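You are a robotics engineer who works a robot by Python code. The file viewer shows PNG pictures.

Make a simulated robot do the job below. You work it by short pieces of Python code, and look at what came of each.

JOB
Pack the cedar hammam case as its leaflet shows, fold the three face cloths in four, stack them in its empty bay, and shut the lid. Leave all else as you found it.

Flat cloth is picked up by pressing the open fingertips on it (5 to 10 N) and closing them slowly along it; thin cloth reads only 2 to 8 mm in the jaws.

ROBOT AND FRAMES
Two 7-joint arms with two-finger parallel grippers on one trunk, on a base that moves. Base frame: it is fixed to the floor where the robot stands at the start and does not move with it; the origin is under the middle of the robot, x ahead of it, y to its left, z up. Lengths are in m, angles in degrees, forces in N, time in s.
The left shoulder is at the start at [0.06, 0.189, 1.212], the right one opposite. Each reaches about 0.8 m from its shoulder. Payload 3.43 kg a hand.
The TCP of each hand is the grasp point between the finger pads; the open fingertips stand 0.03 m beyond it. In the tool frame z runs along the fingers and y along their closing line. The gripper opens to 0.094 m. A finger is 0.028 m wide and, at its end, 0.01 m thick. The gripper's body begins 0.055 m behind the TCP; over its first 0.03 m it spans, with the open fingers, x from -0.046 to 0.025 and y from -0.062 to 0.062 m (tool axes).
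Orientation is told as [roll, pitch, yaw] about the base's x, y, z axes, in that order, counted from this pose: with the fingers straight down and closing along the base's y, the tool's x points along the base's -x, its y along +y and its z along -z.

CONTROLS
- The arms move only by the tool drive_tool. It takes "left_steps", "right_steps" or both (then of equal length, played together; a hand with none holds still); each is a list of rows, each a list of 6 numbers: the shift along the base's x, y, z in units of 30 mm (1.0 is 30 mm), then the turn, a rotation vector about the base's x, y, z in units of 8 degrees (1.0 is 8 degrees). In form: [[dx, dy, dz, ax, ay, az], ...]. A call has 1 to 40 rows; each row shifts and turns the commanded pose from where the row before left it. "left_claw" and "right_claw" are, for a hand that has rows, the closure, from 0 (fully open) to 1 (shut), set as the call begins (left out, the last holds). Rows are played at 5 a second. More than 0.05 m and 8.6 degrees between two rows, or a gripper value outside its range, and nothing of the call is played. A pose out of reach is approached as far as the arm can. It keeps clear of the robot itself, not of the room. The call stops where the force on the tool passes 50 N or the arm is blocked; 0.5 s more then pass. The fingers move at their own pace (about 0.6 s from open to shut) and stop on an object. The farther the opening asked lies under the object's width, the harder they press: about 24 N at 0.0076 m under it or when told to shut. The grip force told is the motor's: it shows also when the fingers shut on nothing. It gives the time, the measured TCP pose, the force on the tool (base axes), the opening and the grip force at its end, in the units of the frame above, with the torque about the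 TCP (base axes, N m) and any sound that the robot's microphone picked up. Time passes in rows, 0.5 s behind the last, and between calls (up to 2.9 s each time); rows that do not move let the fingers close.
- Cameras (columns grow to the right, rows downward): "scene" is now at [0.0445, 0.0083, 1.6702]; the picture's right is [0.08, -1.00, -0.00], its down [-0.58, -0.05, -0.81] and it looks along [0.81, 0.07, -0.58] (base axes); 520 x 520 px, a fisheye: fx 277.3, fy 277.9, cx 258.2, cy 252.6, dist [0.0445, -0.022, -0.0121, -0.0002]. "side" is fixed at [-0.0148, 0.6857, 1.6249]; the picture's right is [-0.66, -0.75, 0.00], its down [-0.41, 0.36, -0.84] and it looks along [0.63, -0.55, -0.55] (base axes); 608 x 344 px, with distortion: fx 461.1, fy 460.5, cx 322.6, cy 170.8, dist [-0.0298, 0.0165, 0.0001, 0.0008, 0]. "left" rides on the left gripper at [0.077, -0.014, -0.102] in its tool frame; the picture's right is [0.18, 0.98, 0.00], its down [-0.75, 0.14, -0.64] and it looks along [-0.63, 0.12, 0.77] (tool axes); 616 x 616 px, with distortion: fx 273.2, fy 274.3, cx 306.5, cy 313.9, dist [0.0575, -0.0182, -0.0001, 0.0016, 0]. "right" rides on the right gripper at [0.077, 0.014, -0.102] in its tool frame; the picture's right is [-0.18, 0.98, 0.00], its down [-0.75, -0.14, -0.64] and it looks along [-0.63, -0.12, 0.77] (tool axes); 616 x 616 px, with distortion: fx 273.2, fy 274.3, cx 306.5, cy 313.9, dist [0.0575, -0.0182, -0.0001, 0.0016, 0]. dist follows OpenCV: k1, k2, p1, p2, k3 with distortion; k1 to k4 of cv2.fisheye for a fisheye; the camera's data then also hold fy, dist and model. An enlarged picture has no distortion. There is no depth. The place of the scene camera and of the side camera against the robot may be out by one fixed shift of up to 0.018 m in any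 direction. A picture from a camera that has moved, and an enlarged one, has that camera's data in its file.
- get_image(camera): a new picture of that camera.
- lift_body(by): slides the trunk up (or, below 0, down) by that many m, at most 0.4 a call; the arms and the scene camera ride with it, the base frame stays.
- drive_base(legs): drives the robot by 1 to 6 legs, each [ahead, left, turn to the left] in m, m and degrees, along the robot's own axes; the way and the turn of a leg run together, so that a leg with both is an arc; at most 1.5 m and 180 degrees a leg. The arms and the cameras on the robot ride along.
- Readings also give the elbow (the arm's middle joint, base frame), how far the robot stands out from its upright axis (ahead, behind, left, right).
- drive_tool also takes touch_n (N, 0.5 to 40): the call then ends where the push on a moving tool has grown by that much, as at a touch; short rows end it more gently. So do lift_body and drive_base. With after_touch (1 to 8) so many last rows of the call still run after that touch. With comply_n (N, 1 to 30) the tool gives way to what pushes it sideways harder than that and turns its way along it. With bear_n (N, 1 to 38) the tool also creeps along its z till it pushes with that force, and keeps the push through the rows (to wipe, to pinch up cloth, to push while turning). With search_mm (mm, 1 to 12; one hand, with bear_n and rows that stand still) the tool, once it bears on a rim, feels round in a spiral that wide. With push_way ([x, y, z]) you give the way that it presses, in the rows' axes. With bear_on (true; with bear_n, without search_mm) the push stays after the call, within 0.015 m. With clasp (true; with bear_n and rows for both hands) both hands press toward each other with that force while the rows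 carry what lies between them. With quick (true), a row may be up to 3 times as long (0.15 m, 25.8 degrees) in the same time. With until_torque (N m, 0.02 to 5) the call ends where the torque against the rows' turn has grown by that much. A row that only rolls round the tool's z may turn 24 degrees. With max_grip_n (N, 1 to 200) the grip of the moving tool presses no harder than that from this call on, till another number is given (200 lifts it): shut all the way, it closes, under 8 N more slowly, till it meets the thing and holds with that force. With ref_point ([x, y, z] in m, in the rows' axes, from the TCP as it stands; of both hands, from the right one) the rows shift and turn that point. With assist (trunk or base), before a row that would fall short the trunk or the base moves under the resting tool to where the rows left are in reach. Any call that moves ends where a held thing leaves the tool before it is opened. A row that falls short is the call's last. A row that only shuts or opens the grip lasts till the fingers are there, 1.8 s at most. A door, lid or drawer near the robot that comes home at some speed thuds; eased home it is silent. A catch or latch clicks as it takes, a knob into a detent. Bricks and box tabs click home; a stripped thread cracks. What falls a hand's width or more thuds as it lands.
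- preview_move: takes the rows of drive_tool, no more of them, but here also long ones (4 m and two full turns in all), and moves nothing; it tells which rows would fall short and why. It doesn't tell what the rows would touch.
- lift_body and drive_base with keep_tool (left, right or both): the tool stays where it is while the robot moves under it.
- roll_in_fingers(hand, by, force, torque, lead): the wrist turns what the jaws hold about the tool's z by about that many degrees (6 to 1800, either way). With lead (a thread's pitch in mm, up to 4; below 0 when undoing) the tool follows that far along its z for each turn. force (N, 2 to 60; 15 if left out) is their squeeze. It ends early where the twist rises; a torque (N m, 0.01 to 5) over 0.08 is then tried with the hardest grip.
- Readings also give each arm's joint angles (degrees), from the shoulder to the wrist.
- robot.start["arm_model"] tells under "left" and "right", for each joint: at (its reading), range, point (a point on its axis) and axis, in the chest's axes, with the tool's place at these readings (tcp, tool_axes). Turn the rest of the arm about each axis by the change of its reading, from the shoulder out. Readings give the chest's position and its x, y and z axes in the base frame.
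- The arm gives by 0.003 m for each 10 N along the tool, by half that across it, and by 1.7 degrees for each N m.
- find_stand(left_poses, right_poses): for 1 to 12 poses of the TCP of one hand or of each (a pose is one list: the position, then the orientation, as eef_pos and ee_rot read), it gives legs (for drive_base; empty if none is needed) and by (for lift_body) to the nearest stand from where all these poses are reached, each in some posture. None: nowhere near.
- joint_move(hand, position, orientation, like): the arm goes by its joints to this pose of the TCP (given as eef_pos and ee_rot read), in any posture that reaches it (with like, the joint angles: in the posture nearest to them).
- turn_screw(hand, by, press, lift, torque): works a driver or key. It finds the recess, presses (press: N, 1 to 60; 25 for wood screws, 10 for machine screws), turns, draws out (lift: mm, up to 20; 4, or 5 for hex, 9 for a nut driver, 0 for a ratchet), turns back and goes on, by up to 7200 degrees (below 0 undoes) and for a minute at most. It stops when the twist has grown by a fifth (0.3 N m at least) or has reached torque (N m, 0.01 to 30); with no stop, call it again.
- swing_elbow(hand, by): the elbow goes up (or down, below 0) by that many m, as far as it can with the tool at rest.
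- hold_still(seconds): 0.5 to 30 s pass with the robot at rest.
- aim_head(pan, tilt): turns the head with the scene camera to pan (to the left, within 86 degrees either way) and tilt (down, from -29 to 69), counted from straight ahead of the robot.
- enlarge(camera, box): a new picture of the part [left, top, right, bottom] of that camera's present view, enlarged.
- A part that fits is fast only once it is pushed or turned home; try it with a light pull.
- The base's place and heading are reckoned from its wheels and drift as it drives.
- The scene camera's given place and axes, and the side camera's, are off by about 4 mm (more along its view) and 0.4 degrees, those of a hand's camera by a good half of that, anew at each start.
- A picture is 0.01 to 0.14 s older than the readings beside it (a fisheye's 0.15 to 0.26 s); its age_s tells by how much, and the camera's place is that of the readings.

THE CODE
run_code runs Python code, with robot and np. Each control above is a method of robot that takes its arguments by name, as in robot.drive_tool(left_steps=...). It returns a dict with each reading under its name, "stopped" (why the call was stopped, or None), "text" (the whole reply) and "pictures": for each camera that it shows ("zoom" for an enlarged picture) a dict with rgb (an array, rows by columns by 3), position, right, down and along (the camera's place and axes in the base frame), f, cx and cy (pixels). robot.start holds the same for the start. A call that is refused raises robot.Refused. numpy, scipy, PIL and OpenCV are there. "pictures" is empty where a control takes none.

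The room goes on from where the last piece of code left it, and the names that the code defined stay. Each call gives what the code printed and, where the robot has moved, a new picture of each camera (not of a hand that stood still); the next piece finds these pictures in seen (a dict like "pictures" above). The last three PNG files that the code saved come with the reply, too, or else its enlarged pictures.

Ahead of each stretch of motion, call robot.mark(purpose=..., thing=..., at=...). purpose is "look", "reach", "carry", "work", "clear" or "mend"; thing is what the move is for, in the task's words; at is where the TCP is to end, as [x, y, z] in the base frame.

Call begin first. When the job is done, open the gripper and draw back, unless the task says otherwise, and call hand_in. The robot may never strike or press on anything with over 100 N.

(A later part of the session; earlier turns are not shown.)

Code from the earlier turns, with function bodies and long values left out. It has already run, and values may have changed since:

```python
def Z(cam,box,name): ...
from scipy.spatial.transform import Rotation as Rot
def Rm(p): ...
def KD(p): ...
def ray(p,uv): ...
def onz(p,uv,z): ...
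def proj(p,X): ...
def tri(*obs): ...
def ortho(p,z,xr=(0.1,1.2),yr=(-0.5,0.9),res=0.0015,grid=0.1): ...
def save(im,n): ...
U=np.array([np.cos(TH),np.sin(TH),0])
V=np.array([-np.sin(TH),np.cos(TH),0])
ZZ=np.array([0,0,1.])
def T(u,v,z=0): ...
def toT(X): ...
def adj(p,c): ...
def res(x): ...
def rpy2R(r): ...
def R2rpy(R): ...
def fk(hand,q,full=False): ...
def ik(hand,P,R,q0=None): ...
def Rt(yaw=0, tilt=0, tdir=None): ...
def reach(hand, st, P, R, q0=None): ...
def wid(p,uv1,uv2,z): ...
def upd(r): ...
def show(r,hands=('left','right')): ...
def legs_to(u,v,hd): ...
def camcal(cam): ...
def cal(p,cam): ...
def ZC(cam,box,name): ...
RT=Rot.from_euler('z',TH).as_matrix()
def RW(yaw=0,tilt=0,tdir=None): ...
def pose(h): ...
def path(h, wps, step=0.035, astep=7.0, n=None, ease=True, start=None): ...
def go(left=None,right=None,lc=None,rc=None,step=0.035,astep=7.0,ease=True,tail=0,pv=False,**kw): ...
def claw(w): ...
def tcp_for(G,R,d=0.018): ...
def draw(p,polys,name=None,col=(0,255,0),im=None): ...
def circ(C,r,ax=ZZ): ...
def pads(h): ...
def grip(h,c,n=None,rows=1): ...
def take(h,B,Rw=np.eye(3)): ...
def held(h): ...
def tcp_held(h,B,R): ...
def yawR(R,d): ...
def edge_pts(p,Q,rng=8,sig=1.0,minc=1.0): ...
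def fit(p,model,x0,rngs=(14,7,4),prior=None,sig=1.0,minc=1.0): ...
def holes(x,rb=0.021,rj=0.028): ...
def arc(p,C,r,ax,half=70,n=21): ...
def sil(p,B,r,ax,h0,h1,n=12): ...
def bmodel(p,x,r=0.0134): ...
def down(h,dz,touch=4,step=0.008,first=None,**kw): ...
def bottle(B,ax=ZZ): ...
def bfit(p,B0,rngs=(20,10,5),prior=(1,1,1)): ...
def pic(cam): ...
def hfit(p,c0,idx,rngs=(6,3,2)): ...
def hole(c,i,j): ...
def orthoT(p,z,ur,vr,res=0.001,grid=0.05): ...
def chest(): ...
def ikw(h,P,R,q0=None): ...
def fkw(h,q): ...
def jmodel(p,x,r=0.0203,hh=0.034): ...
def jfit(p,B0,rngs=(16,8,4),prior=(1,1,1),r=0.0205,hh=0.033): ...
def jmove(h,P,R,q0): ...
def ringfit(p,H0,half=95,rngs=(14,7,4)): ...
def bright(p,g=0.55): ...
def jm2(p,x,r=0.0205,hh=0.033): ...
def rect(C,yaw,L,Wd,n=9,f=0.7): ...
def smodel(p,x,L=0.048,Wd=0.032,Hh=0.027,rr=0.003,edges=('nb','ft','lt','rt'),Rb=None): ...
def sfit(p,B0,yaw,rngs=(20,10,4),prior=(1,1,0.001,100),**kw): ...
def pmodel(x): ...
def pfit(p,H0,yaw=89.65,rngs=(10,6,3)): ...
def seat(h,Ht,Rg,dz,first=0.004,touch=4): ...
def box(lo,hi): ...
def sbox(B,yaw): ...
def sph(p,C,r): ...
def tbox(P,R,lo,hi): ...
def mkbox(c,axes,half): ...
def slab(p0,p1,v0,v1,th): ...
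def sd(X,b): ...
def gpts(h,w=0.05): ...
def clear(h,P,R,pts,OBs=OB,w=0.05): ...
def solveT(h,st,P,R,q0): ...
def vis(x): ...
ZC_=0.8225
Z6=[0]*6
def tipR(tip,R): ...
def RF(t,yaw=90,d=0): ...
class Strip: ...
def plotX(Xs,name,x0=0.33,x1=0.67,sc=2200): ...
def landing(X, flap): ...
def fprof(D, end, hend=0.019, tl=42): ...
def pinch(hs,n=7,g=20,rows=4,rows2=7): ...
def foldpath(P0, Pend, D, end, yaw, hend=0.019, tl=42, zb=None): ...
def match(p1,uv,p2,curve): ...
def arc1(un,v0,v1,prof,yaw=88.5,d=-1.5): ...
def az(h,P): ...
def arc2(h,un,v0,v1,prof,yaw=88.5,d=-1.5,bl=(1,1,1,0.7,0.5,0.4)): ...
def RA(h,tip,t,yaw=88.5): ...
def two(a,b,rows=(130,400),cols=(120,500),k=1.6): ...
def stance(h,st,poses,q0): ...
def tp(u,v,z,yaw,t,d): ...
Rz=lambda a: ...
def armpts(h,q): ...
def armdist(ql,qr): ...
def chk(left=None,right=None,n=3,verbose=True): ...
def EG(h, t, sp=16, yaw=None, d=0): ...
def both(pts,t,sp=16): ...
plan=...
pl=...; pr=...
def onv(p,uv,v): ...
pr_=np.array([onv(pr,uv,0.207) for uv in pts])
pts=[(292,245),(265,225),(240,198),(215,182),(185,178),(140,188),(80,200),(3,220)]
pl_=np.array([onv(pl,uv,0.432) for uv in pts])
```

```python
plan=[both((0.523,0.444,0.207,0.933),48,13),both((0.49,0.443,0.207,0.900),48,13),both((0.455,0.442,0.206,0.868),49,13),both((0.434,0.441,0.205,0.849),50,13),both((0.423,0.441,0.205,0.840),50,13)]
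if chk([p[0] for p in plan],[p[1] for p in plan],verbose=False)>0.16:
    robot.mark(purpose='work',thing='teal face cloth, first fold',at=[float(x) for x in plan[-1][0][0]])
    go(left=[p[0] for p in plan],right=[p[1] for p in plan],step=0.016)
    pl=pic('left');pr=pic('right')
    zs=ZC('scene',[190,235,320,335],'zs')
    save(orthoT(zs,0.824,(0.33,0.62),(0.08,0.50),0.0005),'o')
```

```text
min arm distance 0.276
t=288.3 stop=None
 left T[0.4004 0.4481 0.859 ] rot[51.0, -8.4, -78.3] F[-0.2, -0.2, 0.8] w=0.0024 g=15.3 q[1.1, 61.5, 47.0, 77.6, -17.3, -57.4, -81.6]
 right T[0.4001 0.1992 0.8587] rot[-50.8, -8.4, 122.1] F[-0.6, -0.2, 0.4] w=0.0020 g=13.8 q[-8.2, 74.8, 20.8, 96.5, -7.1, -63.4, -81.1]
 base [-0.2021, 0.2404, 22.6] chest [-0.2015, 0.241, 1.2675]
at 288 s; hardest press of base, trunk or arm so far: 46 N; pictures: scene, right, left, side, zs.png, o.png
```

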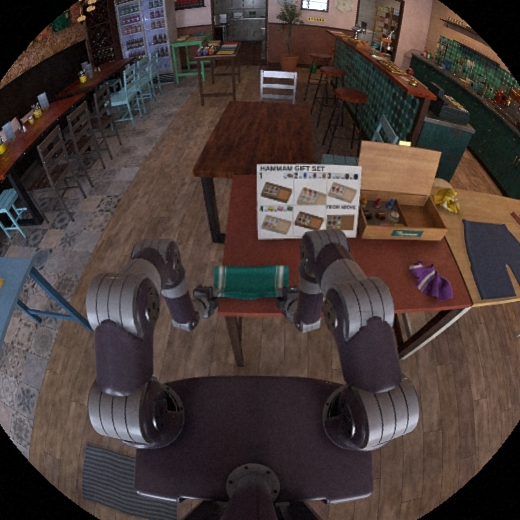

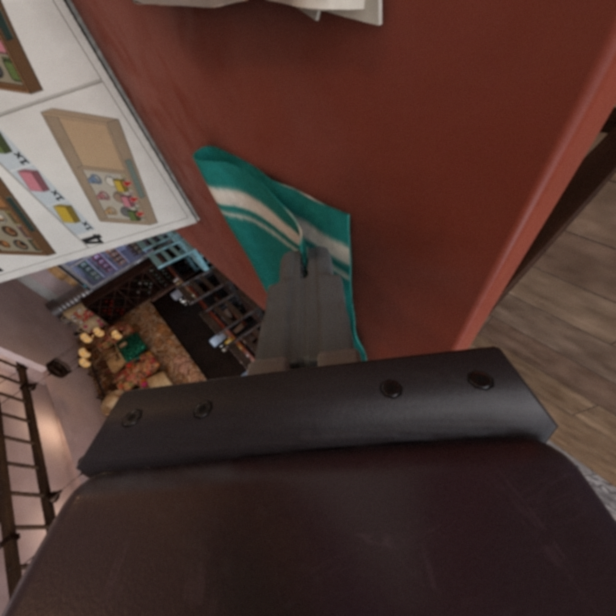

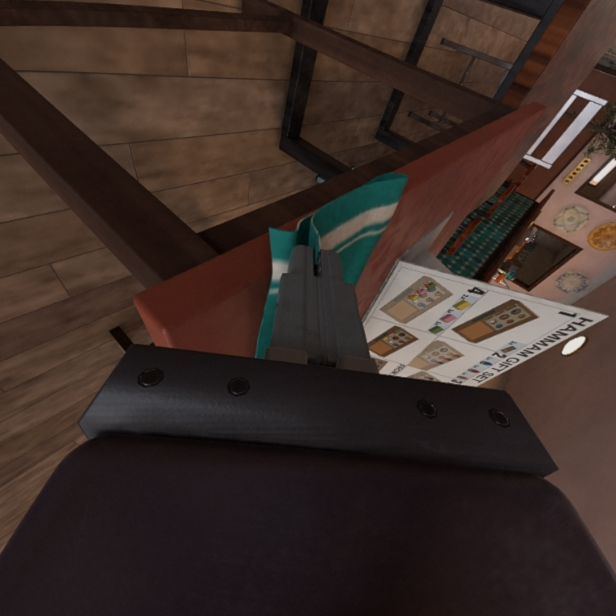

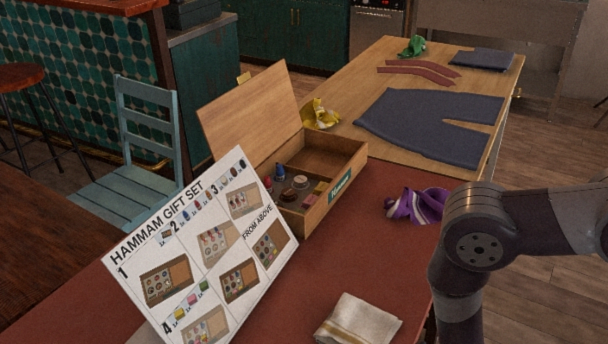

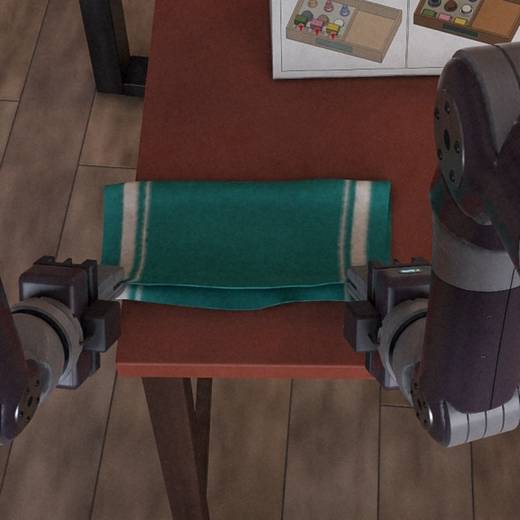

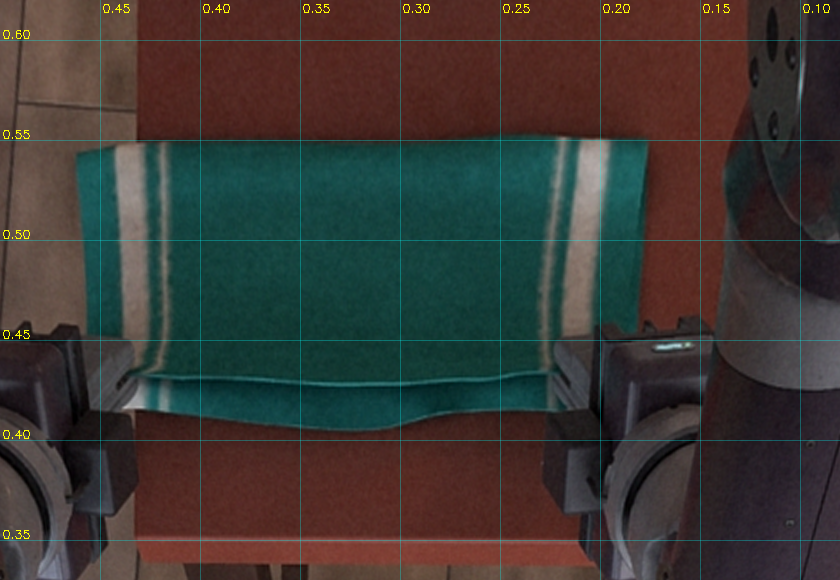

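```python
PL,RL=pose('left'); PR,RR=pose('right')
robot.mark(purpose='clear',thing='teal face cloth',at=[float(x) for x in PL-0.06*U+0.03*ZZ])
r=upd(robot.drive_tool(left_steps=[Z6],right_steps=[Z6],left_claw=claw(0.014),right_claw=claw(0.014))); show(r)
go(left=[(PL-0.025*U+0.006*ZZ,RL),(PL-0.06*U+0.025*ZZ+0.02*V,RL)],right=[(PR-0.025*U+0.006*ZZ,RR),(PR-0.06*U+0.025*ZZ-0.02*V,RR)],step=0.018)
pl=pic('left');pr=pic('right')
zs=ZC('scene',[190,235,320,335],'zs')
save(orthoT(zs,0.824,(0.33,0.62),(0.08,0.50),0.0005),'o')
```

```text
t=288.9 stop=None
 left T[0.4004 0.4482 0.859 ] rot[50.9, -8.4, -78.3] F[-0.2, 0.0, 1.0] w=0.0143 g=0.0 q[1.1, 61.5, 46.9, 77.6, -17.4, -57.2, -81.6]
 right T[0.4002 0.1982 0.8587] rot[-50.7, -8.4, 122.1] F[-0.4, -0.2, 0.0] w=0.0139 g=0.1 q[-8.0, 74.7, 20.8, 96.6, -7.3, -63.3, -81.1]
 base [-0.2021, 0.2404, 22.6] chest [-0.2014, 0.2409, 1.2675]
  ! left_mean force: [-0.15, -0.11, 0.89]
  ! right_mean force: [-0.59, -0.21, 0.03]
t=290.4 stop=None
 left T[0.3405 0.4676 0.8839] rot[50.9, -8.4, -78.3] F[-0.3, -0.3, 0.9] w=0.0143 g=0.0 q[6.4, 54.6, 52.9, 89.1, -20.3, -66.8, -86.5]
 right T[0.3402 0.1803 0.8835] rot[-50.7, -8.4, 122.1] F[-0.4, -0.4, -0.4] w=0.0139 g=0.0 q[-5.6, 69.1, 27.8, 107.0, -8.7, -74.9, -83.7]
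 base [-0.2021, 0.2405, 22.6] chest [-0.2017, 0.2408, 1.2707]
at 290 s; hardest press of base, trunk or arm so far: 46 N; pictures: scene, right, left, side, zs.png, o.png
```

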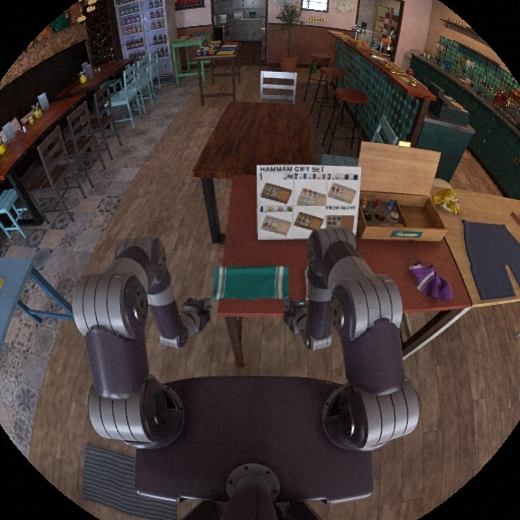

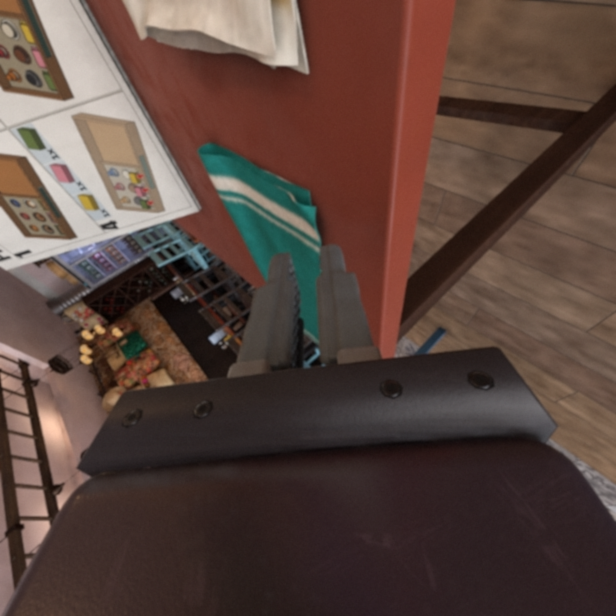

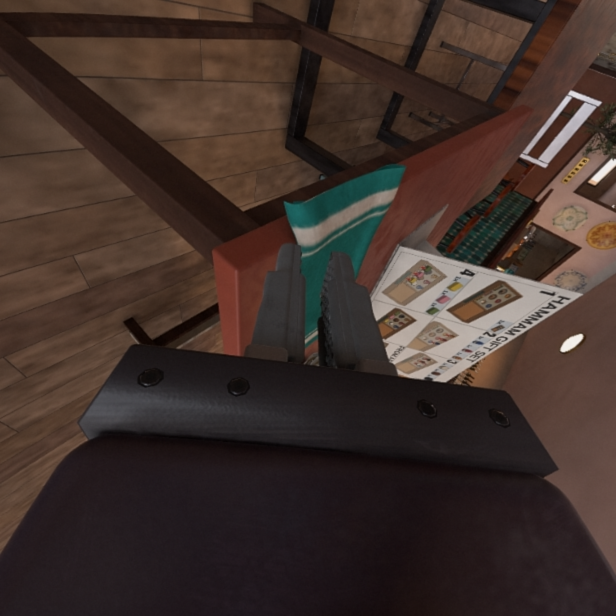

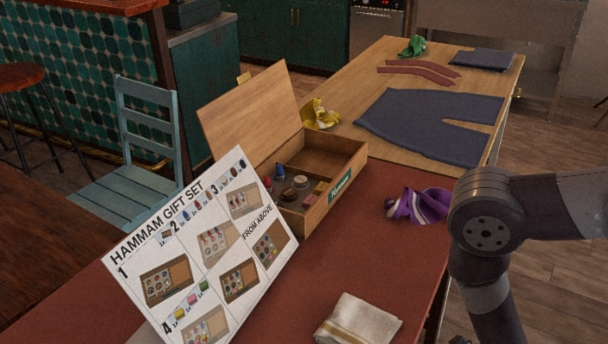

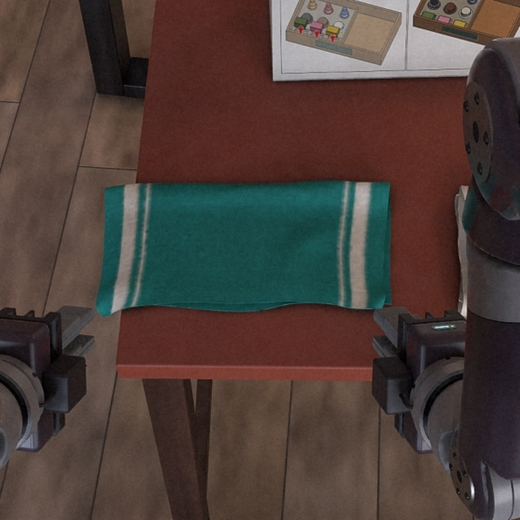

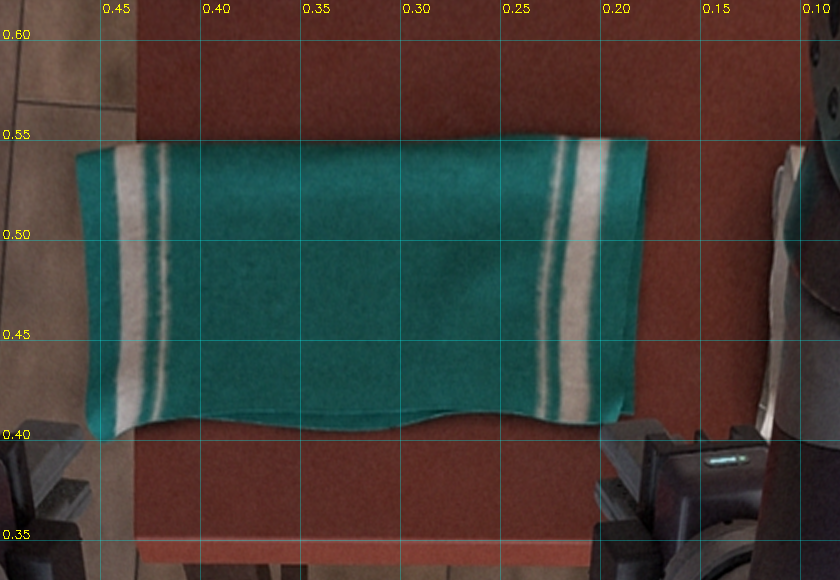

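```python
def F2t(a,sp,yaw):
    # table frame: closing in the v-z plane; fingers lean by a toward -v, and by sp toward +u
    return Rot.from_euler('x',-a,degrees=True).as_matrix()@Rt(yaw,sp,0)
print(F2t(55,35,0)[:,2],F2t(55,35,0)[:,1])
def tq(u,v,z,R): return (np.array([u,v,z])-0.03*R[:,2],R)
for yaw in (0,180):
  for st in [(-0.10,0.30,0,1.27),(-0.02,0.2,0,1.27)]:
    print(yaw,st)
    sp=33
    stance('left',st,[tq(0.474,0.442,0.822,F2t(55,sp,yaw)),tq(0.474,0.40,0.88,F2t(40,sp,yaw)),tq(0.474,0.32,0.945,F2t(10,sp,yaw)),tq(0.474,0.25,0.89,F2t(-20,sp,yaw)),tq(0.474,0.20,0.845,F2t(-28,sp,yaw))],[6,55,53,89,-50,-60,-130 if yaw else 30])
```

```text
[ 0.5736 -0.671  -0.4698] [ 0.      0.5736 -0.8192]
0 (-0.1, 0.3, 0, 1.27)
left [ 16.  90.  20.  55. -77. -56.  87.] 0.0007 elbow [0.24 0.57 1.19] wrist [0.35 0.6  0.94]
left [  6.  65.  30.  73. -60. -43.  70.] 0.0003 elbow [0.26 0.52 1.29] wrist [0.35 0.53 1.03]
left [-19.  53.  19.  89.   9. -15.  13.] 0.0019 elbow [0.23 0.39 1.38] wrist [0.35 0.35 1.14]
left [-38.  82.  -1.  67. 111. -37. -88.] 0.002 elbow [0.21 0.29 1.29] wrist [0.35 0.18 1.08]
left [ -45.  115.  -12.   20.  130.  -60. -117.] 3.2246 elbow [0.17 0.28 1.14] wrist [0.34 0.11 1.02]
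0 (-0.02, 0.2, 0, 1.27)
left [ 35.  85.  25.  60. -92. -61.  80.] 0.0007 elbow [0.28 0.56 1.2 ] wrist [0.35 0.6  0.94]
left [ 24.  59.  37.  81. -71. -49.  60.] 0.0004 elbow [0.3  0.51 1.3 ] wrist [0.35 0.53 1.03]
left [ -6.  36.  40. 100. -10. -30.  19.] 0.0008 elbow [0.29 0.36 1.41] wrist [0.35 0.35 1.14]
left [-34.  62.  17.  94.  70. -35. -44.] 0.0013 elbow [0.29 0.22 1.34] wrist [0.35 0.18 1.08]
left [-43.  79.   8.  78.  95. -41. -66.] 0.0004 elbow [0.27 0.18 1.27] wrist [0.35 0.11 1.02]
180 (-0.1, 0.3, 0, 1.27)
left [ 17.  89.  22.  53. -77. -56. -93.] 0.0006 elbow [0.24 0.57 1.19] wrist [0.35 0.6  0.94]
left [   6.   64.   32.   71.  -60.  -43. -109.] 0.0003 elbow [0.25 0.52 1.29] wrist [0.35 0.53 1.03]
left [ -19.   52.   20.   88.    9.  -15. -167.] 0.0019 elbow [0.23 0.39 1.38] wrist [0.35 0.35 1.14]
left [ -25.   80.  -12.   89.    5.   -5. -170.] 88.8397 elbow [0.24 0.35 1.33] wrist [0.37 0.29 1.09]
left [ -44.  108.  -12.   34.  -54.   53. -110.] 6.7845 elbow [0.18 0.28 1.17] wrist [0.34 0.12 1.02]
180 (-0.02, 0.2, 0, 1.27)
left [  35.   85.   26.   59.  -92.  -61. -100.] 0.0006 elbow [0.28 0.56 1.2 ] wrist [0.35 0.6  0.94]
left [  24.   58.   39.   80.  -71.  -49. -119.] 0.0004 elbow [0.3  0.51 1.3 ] wrist [0.35 0.53 1.03]
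left [  -6.   34.   42.   99.  -10.  -29. -161.] 0.0009 elbow [0.29 0.36 1.41] wrist [0.35 0.35 1.14]
left [ -27.   76.  -12.  123.   21.  -43. -170.] 72.2103 elbow [0.32 0.25 1.35] wrist [0.32 0.25 1.07]
left [ -34.   85.  -12.  113.   28.  -42. -170.] 97.462 elbow [0.3  0.21 1.3 ] wrist [0.31 0.21 1.03]
at 290 s; hardest press of base, trunk or arm so far: 46 N; pictures: none, as the robot has not moved
```

```python
def F2(a,sp=33,yaw=0): return RT@F2t(a,sp,yaw)
PL,RL=pose('left'); PR,RR=pose('right')
G2=F2(55)
mid=RW(-35,52,-25)
WL=[tipR(T(0.365,0.53,0.87),mid),tipR(T(0.385,0.60,0.84),G2)]
WR=[tipR(T(0.365,0.10,0.905),EG('right',46,13)),tipR(T(0.37,0.02,0.94),EG('right',42,8))]
chk(WL,WR); r=go(left=WL,right=WR,pv=True,astep=8)
```

```text
d 0.378 [27, 60, 41, 91, -46, -60, -21] 0.0 [15, 60, 25, 114, -26, -64, -89] 0.0
d 0.378 [42, 90, 10, 67, -101, -63, 83] 0.0 [27, 52, 20, 117, -33, -50, -88] 0.0
min arm distance 0.37
18 every row is in reach
at 290 s; hardest press of base, trunk or arm so far: 46 N; pictures: scene, side
```

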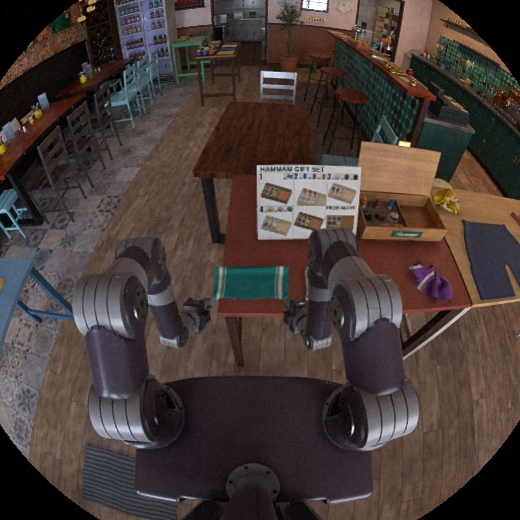

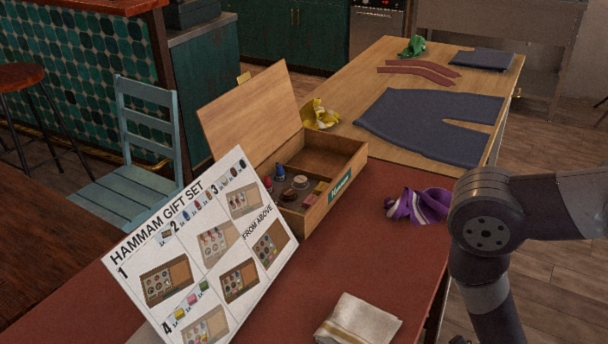

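```python
ps=pic('scene'); bt=toT(onz(ps,[(30,258)],0.8)); print('blue table corner',bt)
if bt[1]>1.0:
    robot.mark(purpose='reach',thing='teal face cloth, its left end',at=[float(x) for x in T(0.458,0.463,0.836)])
    go(left=WL,right=WR,astep=8,lc=claw(0.055))
    L=legs_to(-0.02,0.20,22.6); L=[[float(a) for a in L[1]]]; print(L)
    r=upd(robot.drive_base(legs=L)); show(r)
    zl=ZC('left',[130,100,490,460],'zl')
    zs=ZC('scene',[150,235,300,355],'zs')
    save(orthoT(zs,0.824,(0.33,0.62),(0.10,0.55),0.0005),'o')
```

```text
blue table corner [0.5955 1.4696 0.8   ]
t=294.4 stop=None
 left T[0.3683 0.6202 0.8544] rot[-59.2, -17.8, 49.9] F[-1.1, 0.9, 0.1] w=0.0544 g=0.1 q[42.3, 89.4, 10.3, 67.7, -101.3, -62.6, 83.6]
 right T[0.3502 0.0154 0.9625] rot[-42.7, -6.1, 117.8] F[-0.5, -0.4, 0.0] w=0.0139 g=0.1 q[27.1, 51.1, 21.4, 116.4, -34.0, -50.3, -88.2]
 base [-0.2021, 0.2404, 22.6] chest [-0.2018, 0.2408, 1.2707]
[[0.07559292875660104, -0.09947106955646877, 0.0]]
t=296.1 stop=None
 left T[0.4489 0.5199 0.8542] rot[-59.0, -17.9, 49.8] F[-1.3, 1.1, 0.3] w=0.0544 g=0.0 q[42.2, 89.3, 10.3, 67.8, -101.2, -62.5, 83.4]
 right T[ 0.4308 -0.085   0.9614] rot[-42.3, -5.9, 117.8] F[-0.3, -0.6, -0.2] w=0.0139 g=0.0 q[26.9, 51.0, 21.3, 116.4, -33.5, -49.8, -88.5]
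 base [-0.0944, 0.1774, 22.6] chest [-0.0892, 0.1786, 1.2707]
at 296 s; hardest press of base, trunk or arm so far: 46 N; pictures: scene, right, left, side, zl.png, zs.png, o.png
```

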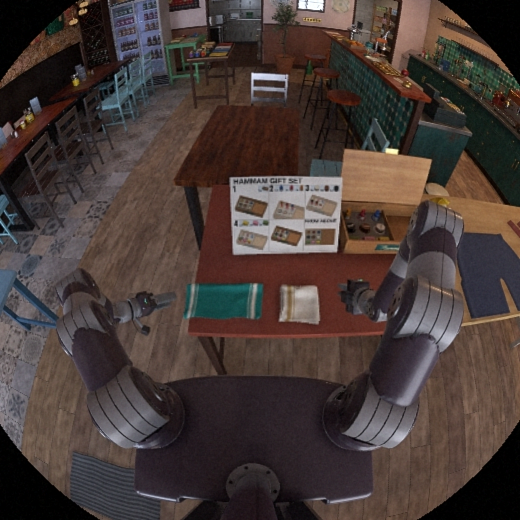

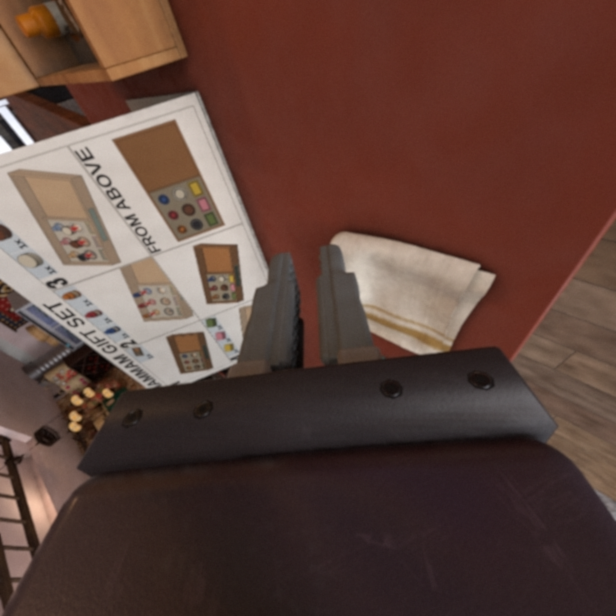

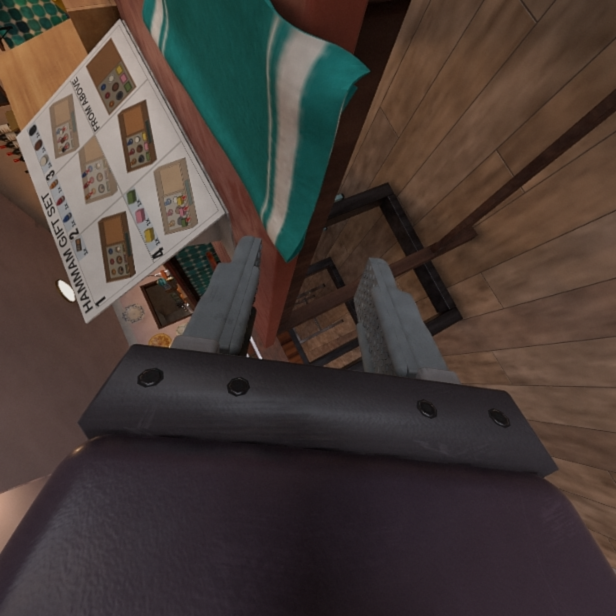

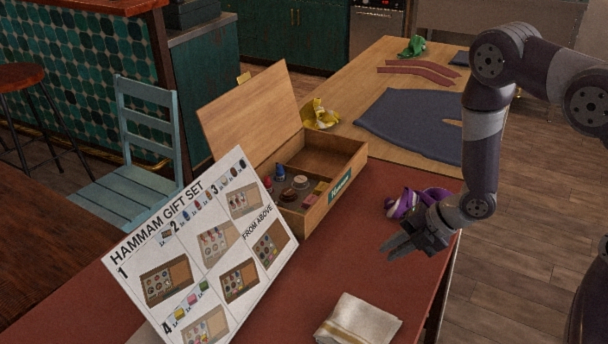

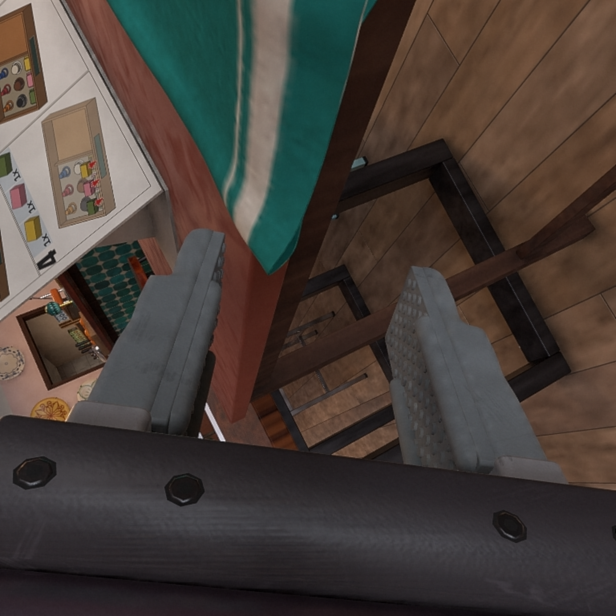

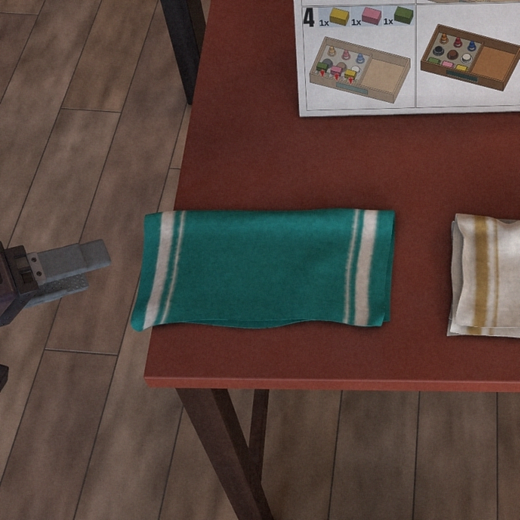

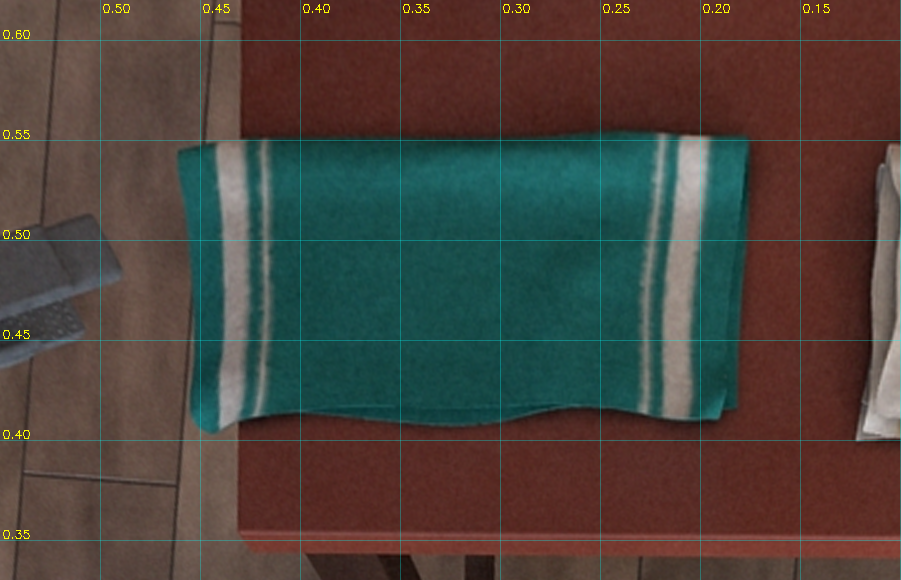

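```python
pl=pic('left')
X,e=tri((zl,(272,273)),(zs,(145,214))); print('far corner',toT(X),e)
X,e=tri((pl,(369,70)),(zs,(134,328))); print('near corner',toT(X),e)
def onu(p,uv,u):
    d=ray(p,[uv])[0]; o=np.array(p['position'],float); t=(u-toT(o)[0])/(d@U); return toT(o+t*d)
for uv in [(368,5),(345,80),(325,160),(300,225)]:
    print(uv,[np.round(onv(zl,uv,v),3).tolist() for v in (0.452,0.456,0.46)])
print('table edge',[np.round(onv(zl,uv,0.43),3).tolist() for uv in [(232,418),(236,330),(243,260)]])
print('table edge low',[np.round(onv(zl,uv,0.433),3).tolist() for uv in [(250,412),(268,330),(283,270)]], np.round(onv(pl,(368,3),0.433),3),np.round(onv(pl,(357,50),0.433),3))
print(toT(zl['position']))
```

```text
far corner [0.5436 0.4589 0.8232] [2.9, 2.9]
near corner [0.4105 0.4543 0.801 ] [6.1, 6.1]
(368, 5) [[0.417, 0.452, 0.805], [0.413, 0.456, 0.809], [0.409, 0.46, 0.813]]
(345, 80) [[0.439, 0.452, 0.806], [0.434, 0.456, 0.81], [0.43, 0.46, 0.813]]
(325, 160) [[0.475, 0.452, 0.804], [0.468, 0.456, 0.808], [0.462, 0.46, 0.812]]
(300, 225) [[0.515, 0.452, 0.808], [0.507, 0.456, 0.812], [0.5, 0.46, 0.815]]
table edge [[1.074, 0.43, 0.818], [0.683, 0.43, 0.824], [0.573, 0.43, 0.823]]
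table edge low [[1.083, 0.433, 0.788], [0.709, 0.433, 0.794], [0.602, 0.433, 0.795]] [0.396 0.433 0.79 ] [0.412 0.433 0.789]
[0.33   0.5455 0.8927]
at 296 s; hardest press of base, trunk or arm so far: 46 N; pictures: none, as the robot has not moved
```

```python
G2=F2(64)
WL=[tipR(T(0.472,0.475,0.827),G2),tipR(T(0.484,0.441,0.828),G2)]
robot.mark(purpose='reach',thing='teal face cloth, its left end',at=[float(x) for x in WL[-1][0]])
go(left=WL,step=0.013,astep=4,lc=claw(0.066))
zl=ZC('left',[150,60,470,380],'zl')
```

```text
t=297.8 stop=None
 left T[0.4675 0.4645 0.8385] rot[-68.0, -13.9, 52.5] F[-1.1, 0.7, 0.3] w=0.0663 g=0.0 q[35.9, 97.4, 9.3, 61.4, -95.0, -69.3, 87.7]
 base [-0.0944, 0.1774, 22.6] chest [-0.0905, 0.1789, 1.2706]
at 298 s; hardest press of base, trunk or arm so far: 46 N; pictures: scene, left, side, zl.png
```

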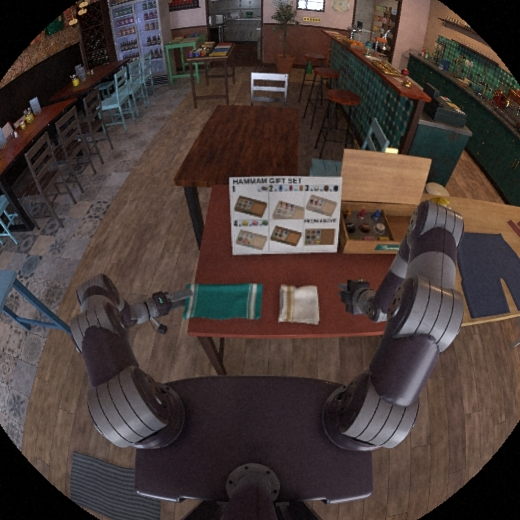

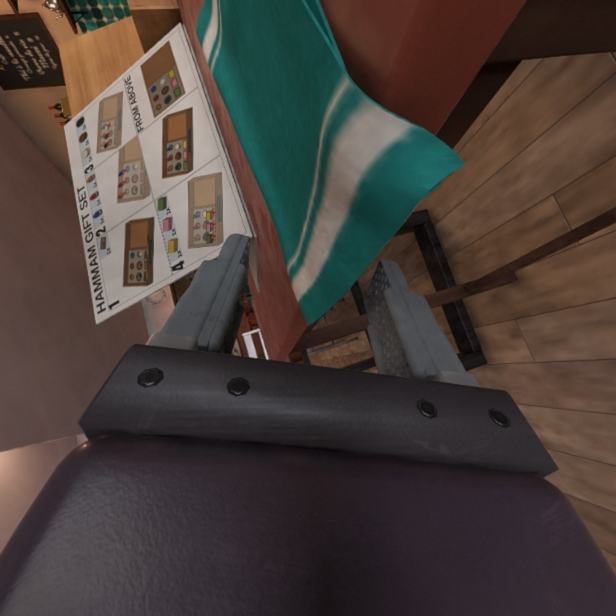

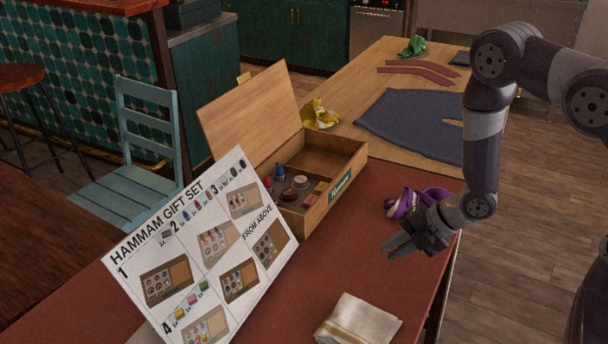

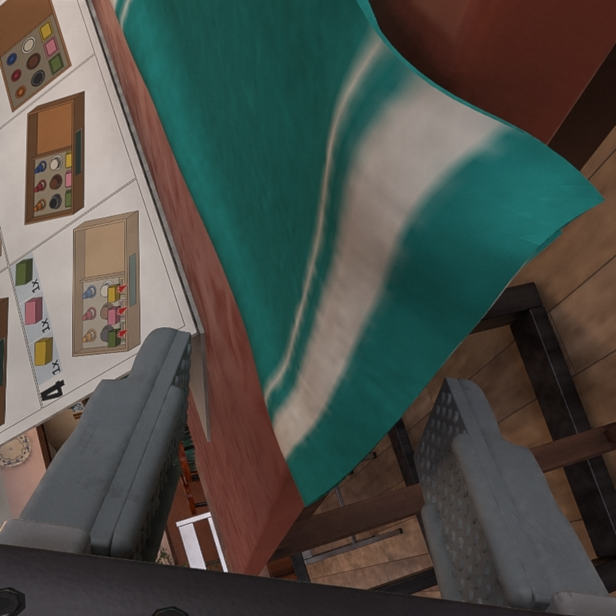

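```python
P,R=pose('left')
X,e=tri((zl,(305,505)),(pl,(286,262))); print('far corner',toT(X),e)
X,e=tri((zl,(603,200)),(pl,(369,70))); print('near corner',toT(X),e)
old=[(350,95),(340,135),(328,175),(315,212),(300,243)]
new=[(530,255),(490,310),(450,360),(400,418),(350,470)]
for a in new:
    best=min((tri((zl,a),(pl,tuple(np.array(old[i])*(1-f)+np.array(old[i+1])*f))) for i in range(4) for f in np.linspace(0,1,11)),key=lambda t:t[1][0])
    print(a,toT(best[0]),best[1],'tool',np.round(R.T@(best[0]-P),4))
for a in new: print([np.round(R.T@(T(*onv(zl,a,v))-P),3).tolist()+[round(onv(zl,a,v)[2],3)] for v in (0.452,0.457)])
```

```text
far corner [0.5318 0.4604 0.8278] [0.3, 0.3]
near corner [0.4046 0.4539 0.7995] [0.3, 0.3]
(530, 255) [0.4165 0.4529 0.8044] [0.0, 0.0] tool [ 0.0566  0.0255 -0.0066]
(490, 310) [0.4312 0.4536 0.8042] [0.1, 0.1] tool [0.044  0.026  0.0009]
(450, 360) [0.4501 0.4538 0.8042] [0.0, 0.0] tool [0.028  0.0261 0.0111]
(400, 418) [0.4781 0.4552 0.807 ] [0.3, 0.3] tool [0.0032 0.0243 0.0243]
(350, 470) [0.512  0.4572 0.8144] [0.0, 0.0] tool [-0.028   0.0187  0.0386]
[[0.056, 0.026, -0.005, np.float64(0.803)], [0.059, 0.021, -0.016, np.float64(0.811)]]
[[0.043, 0.028, 0.005, np.float64(0.802)], [0.047, 0.023, -0.007, np.float64(0.81)]]
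[[0.026, 0.028, 0.016, np.float64(0.801)], [0.032, 0.023, 0.003, np.float64(0.809)]]
[[-0.003, 0.027, 0.034, np.float64(0.802)], [0.007, 0.022, 0.018, np.float64(0.81)]]
[[-0.043, 0.024, 0.058, np.float64(0.806)], [-0.029, 0.019, 0.04, np.float64(0.814)]]
at 298 s; hardest press of base, trunk or arm so far: 46 N; pictures: none, as the robot has not moved
```

```python
WL=[(P-0.008*V-0.001*ZZ,R),(P-0.008*V+0.017*ZZ,R)]
go(left=WL,step=0.007)
zl0=ZC('left',[200,140,470,410],'zl0')
r=grip('left',1.0,n=16)
zl=ZC('left',[200,140,470,410],'zl')
```

```text
t=299.3 stop=None
 left T[0.4672 0.4562 0.856 ] rot[-68.0, -13.9, 52.5] F[-1.5, 0.6, 0.2] w=0.0663 g=0.0 q[34.9, 92.5, 11.4, 66.4, -93.2, -69.0, 85.3]
 base [-0.0944, 0.1774, 22.6] chest [-0.0905, 0.1789, 1.2706]
t=301.9 stop=None
 left T[0.4671 0.4565 0.8561] rot[-67.7, -13.9, 52.4] F[-0.8, 1.2, 0.6] w=0.0027 g=23.9 q[34.9, 92.2, 11.5, 66.6, -93.2, -68.6, 85.3]
 base [-0.0944, 0.1774, 22.6] chest [-0.0905, 0.1789, 1.2707]
  ! left_mean force: [-1.09, 0.94, 0.47]
  ! right_mean force: [-0.77, -0.52, -0.17]
at 302 s; hardest press of base, trunk or arm so far: 46 N; pictures: scene, left, side, zl0.png, zl.png
```

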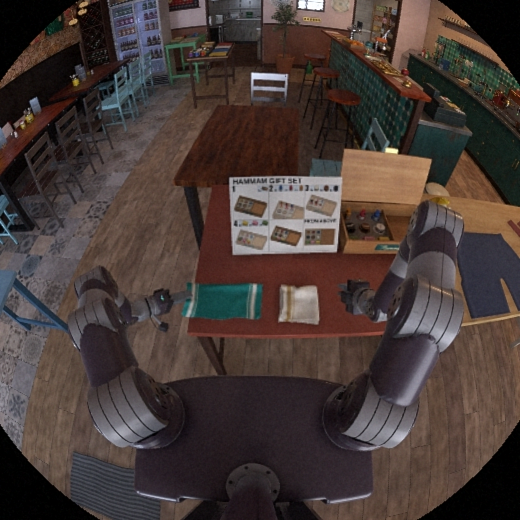

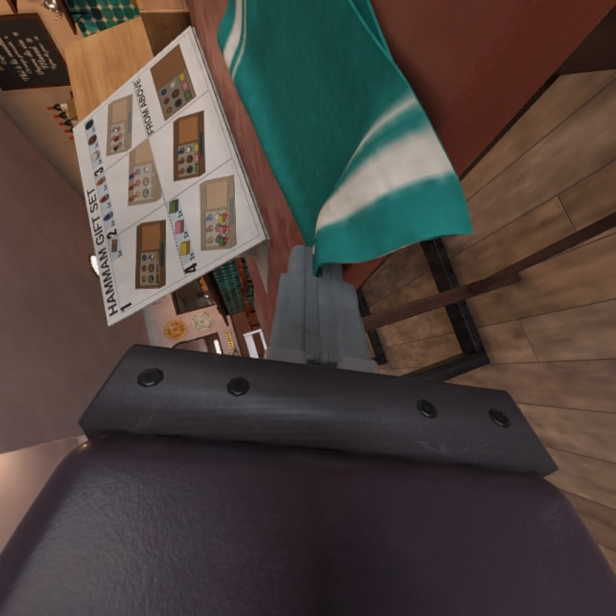

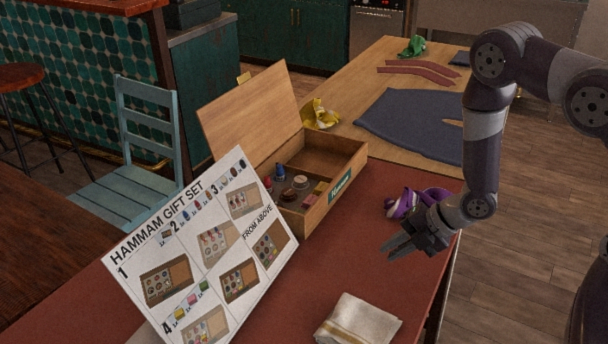

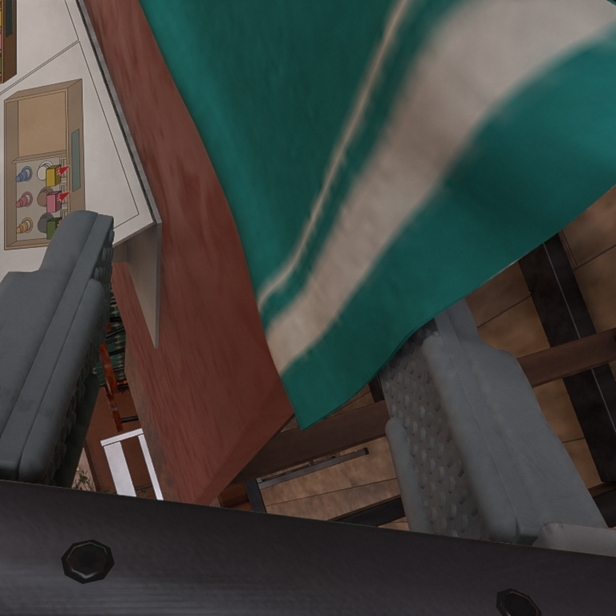

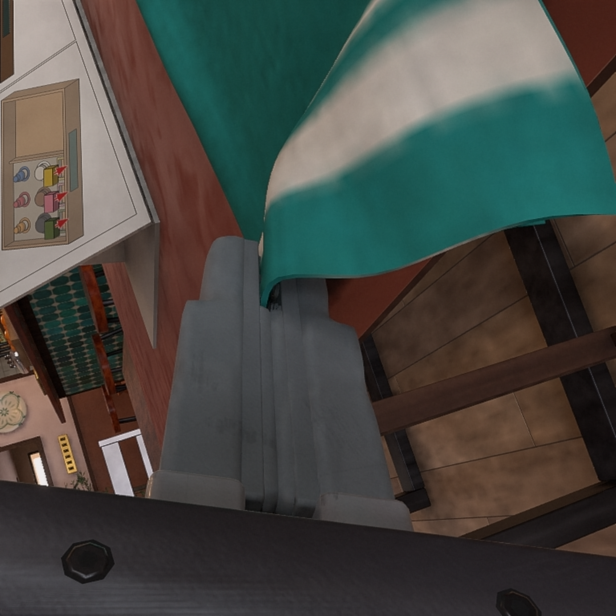

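```python
pf=[(0.402,0.050,54),(0.362,0.086,37),(0.325,0.113,17),(0.29,0.104,-2),(0.25,0.068,-18),(0.215,0.038,-26),(0.199,0.026,-28)]
WL=[tipR(T(0.484,v,ZC_+h),F2(a)) for v,h,a in pf]
d=chk(WL,None); r=go(left=WL,step=0.02,astep=6,pv=True)
if d>0.17 and 'every row' in r['text']:
    robot.mark(purpose='work',thing='teal face cloth, second fold',at=[float(x) for x in WL[-1][0]])
    go(left=WL,step=0.02,astep=6)
    pl=pic('left')
    zs=ZC('scene',[180,245,310,355],'zs')
    save(orthoT(zs,0.826,(0.33,0.62),(0.05,0.45),0.0005),'o')
```

```text
d 0.378 [28, 77, 18, 82, -82, -60, 72] 0.0 [27, 51, 21, 116, -33, -50, -88] 0.0
d 0.378 [16, 58, 25, 97, -58, -48, 53] 0.0 [27, 51, 21, 116, -33, -50, -88] 0.0
d 0.378 [-2, 45, 29, 105, -24, -36, 30] 0.0 [27, 51, 21, 116, -33, -50, -88] 0.0
d 0.366 [-19, 48, 25, 104, 24, -30, -6] 0.0 [27, 51, 21, 116, -33, -50, -88] 0.0
d 0.29 [-33, 64, 13, 96, 67, -34, -42] 0.0 [27, 51, 21, 116, -33, -50, -88] 0.0
d 0.225 [-40, 76, 6, 85, 88, -39, -61] 0.0 [27, 51, 21, 116, -33, -50, -88] 0.0
d 0.202 [-42, 81, 4, 80, 95, -41, -67] 0.0 [27, 51, 21, 116, -33, -50, -88] 0.0
min arm distance 0.202
20 every row is in reach
t=306.9 stop=None
 left T[0.468  0.186  0.8712] rot[32.2, -28.7, 5.4] F[0.5, -0.6, 0.9] w=0.0031 g=15.0 q[-42.2, 79.6, 6.4, 78.6, 94.9, -41.1, -67.2]
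 base [-0.0944, 0.1774, 22.6] chest [-0.0897, 0.1768, 1.2708]
at 307 s; hardest press of base, trunk or arm so far: 46 N; pictures: scene, left, side, zs.png, o.png
```

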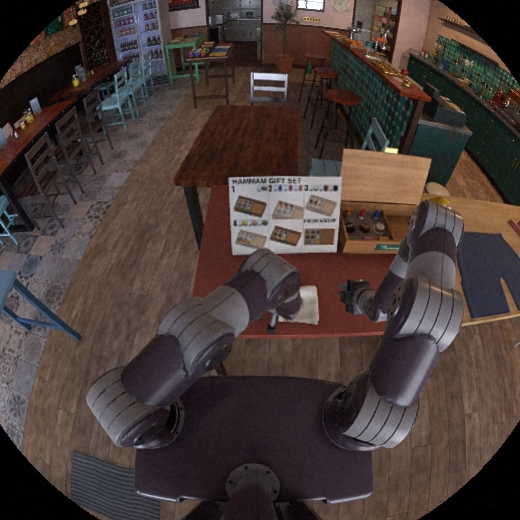

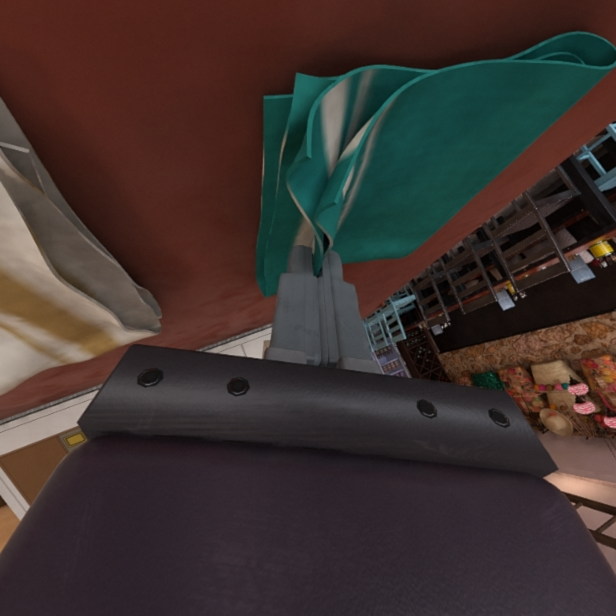

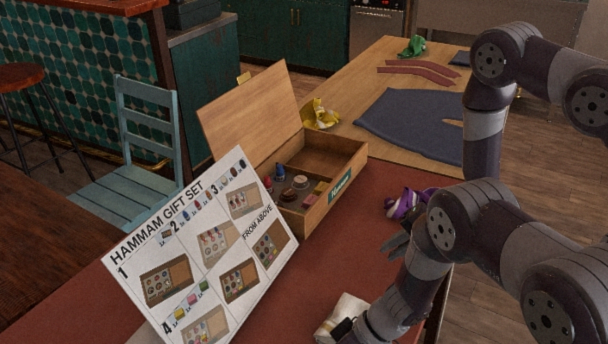

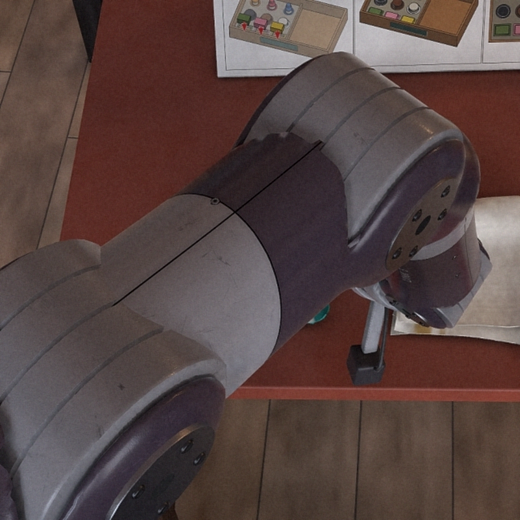

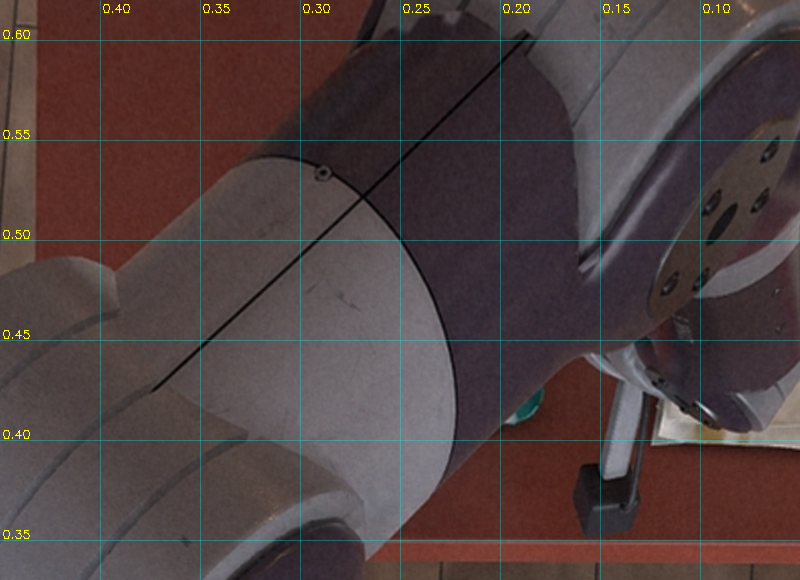

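```python
for n,uv,z in [('bottom NR',(263,97),0.822),('bottom FR',(266,296),0.823),('2nd NR',(297,73),0.825),('crease near',(614,55),0.828),('crease far',(410,255),0.83)]:
    print(n,toT(onz(pl,[uv],z)))
zl=ZC('left',[240,40,480,280],'zl')
```

```text
bottom NR [0.4104 0.1792 0.822 ]
bottom FR [0.5766 0.182  0.823 ]
2nd NR [0.403  0.1878 0.825 ]
crease near [0.4084 0.3232 0.828 ]
crease far [0.5664 0.3231 0.83  ]
at 307 s; hardest press of base, trunk or arm so far: 46 N; pictures: zl.png
```

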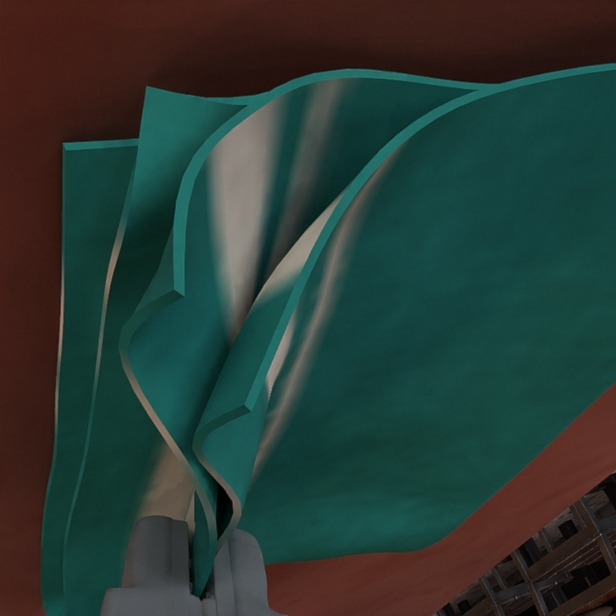

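```python
WL=[tipR(T(0.484,0.193,ZC_+0.023),F2(-36))]
d=chk(WL,None); r=go(left=WL,step=0.01,astep=4,pv=True)
if d>0.165 and 'every row' in r['text']:
    go(left=WL,step=0.01,astep=4)
    P,R=pose('left')
    robot.mark(purpose='clear',thing='teal face cloth',at=[float(x) for x in P+0.06*ZZ])
    r=grip('left',claw(0.016))
    zl=ZC('left',[240,40,480,280],'zl')
```

```text
d 0.174 [-45, 87, 2, 71, 104, -49, -79] 0.0 [27, 51, 21, 116, -33, -50, -88] 0.0
min arm distance 0.174
4 every row is in reach
t=308.0 stop=None
 left T[0.4671 0.1786 0.8659] rot[40.9, -26.1, 1.1] F[0.0, -0.9, 1.0] w=0.0031 g=14.7 q[-45.0, 86.2, 2.7, 71.7, 103.9, -49.1, -79.0]
 base [-0.0944, 0.1774, 22.6] chest [-0.0897, 0.1767, 1.2708]
t=308.6 stop=None
 left T[0.4671 0.1785 0.8659] rot[40.9, -26.1, 1.0] F[0.1, -1.0, 1.1] w=0.0160 g=0.1 q[-45.1, 86.2, 2.7, 71.6, 104.0, -49.1, -79.1]
 base [-0.0944, 0.1774, 22.6] chest [-0.0897, 0.1767, 1.2708]
  ! left_mean force: [0.05, -0.92, 1.13]
  ! right_mean force: [-0.83, -0.56, -0.2]
at 309 s; hardest press of base, trunk or arm so far: 46 N; pictures: scene, left, side, zl.png
```

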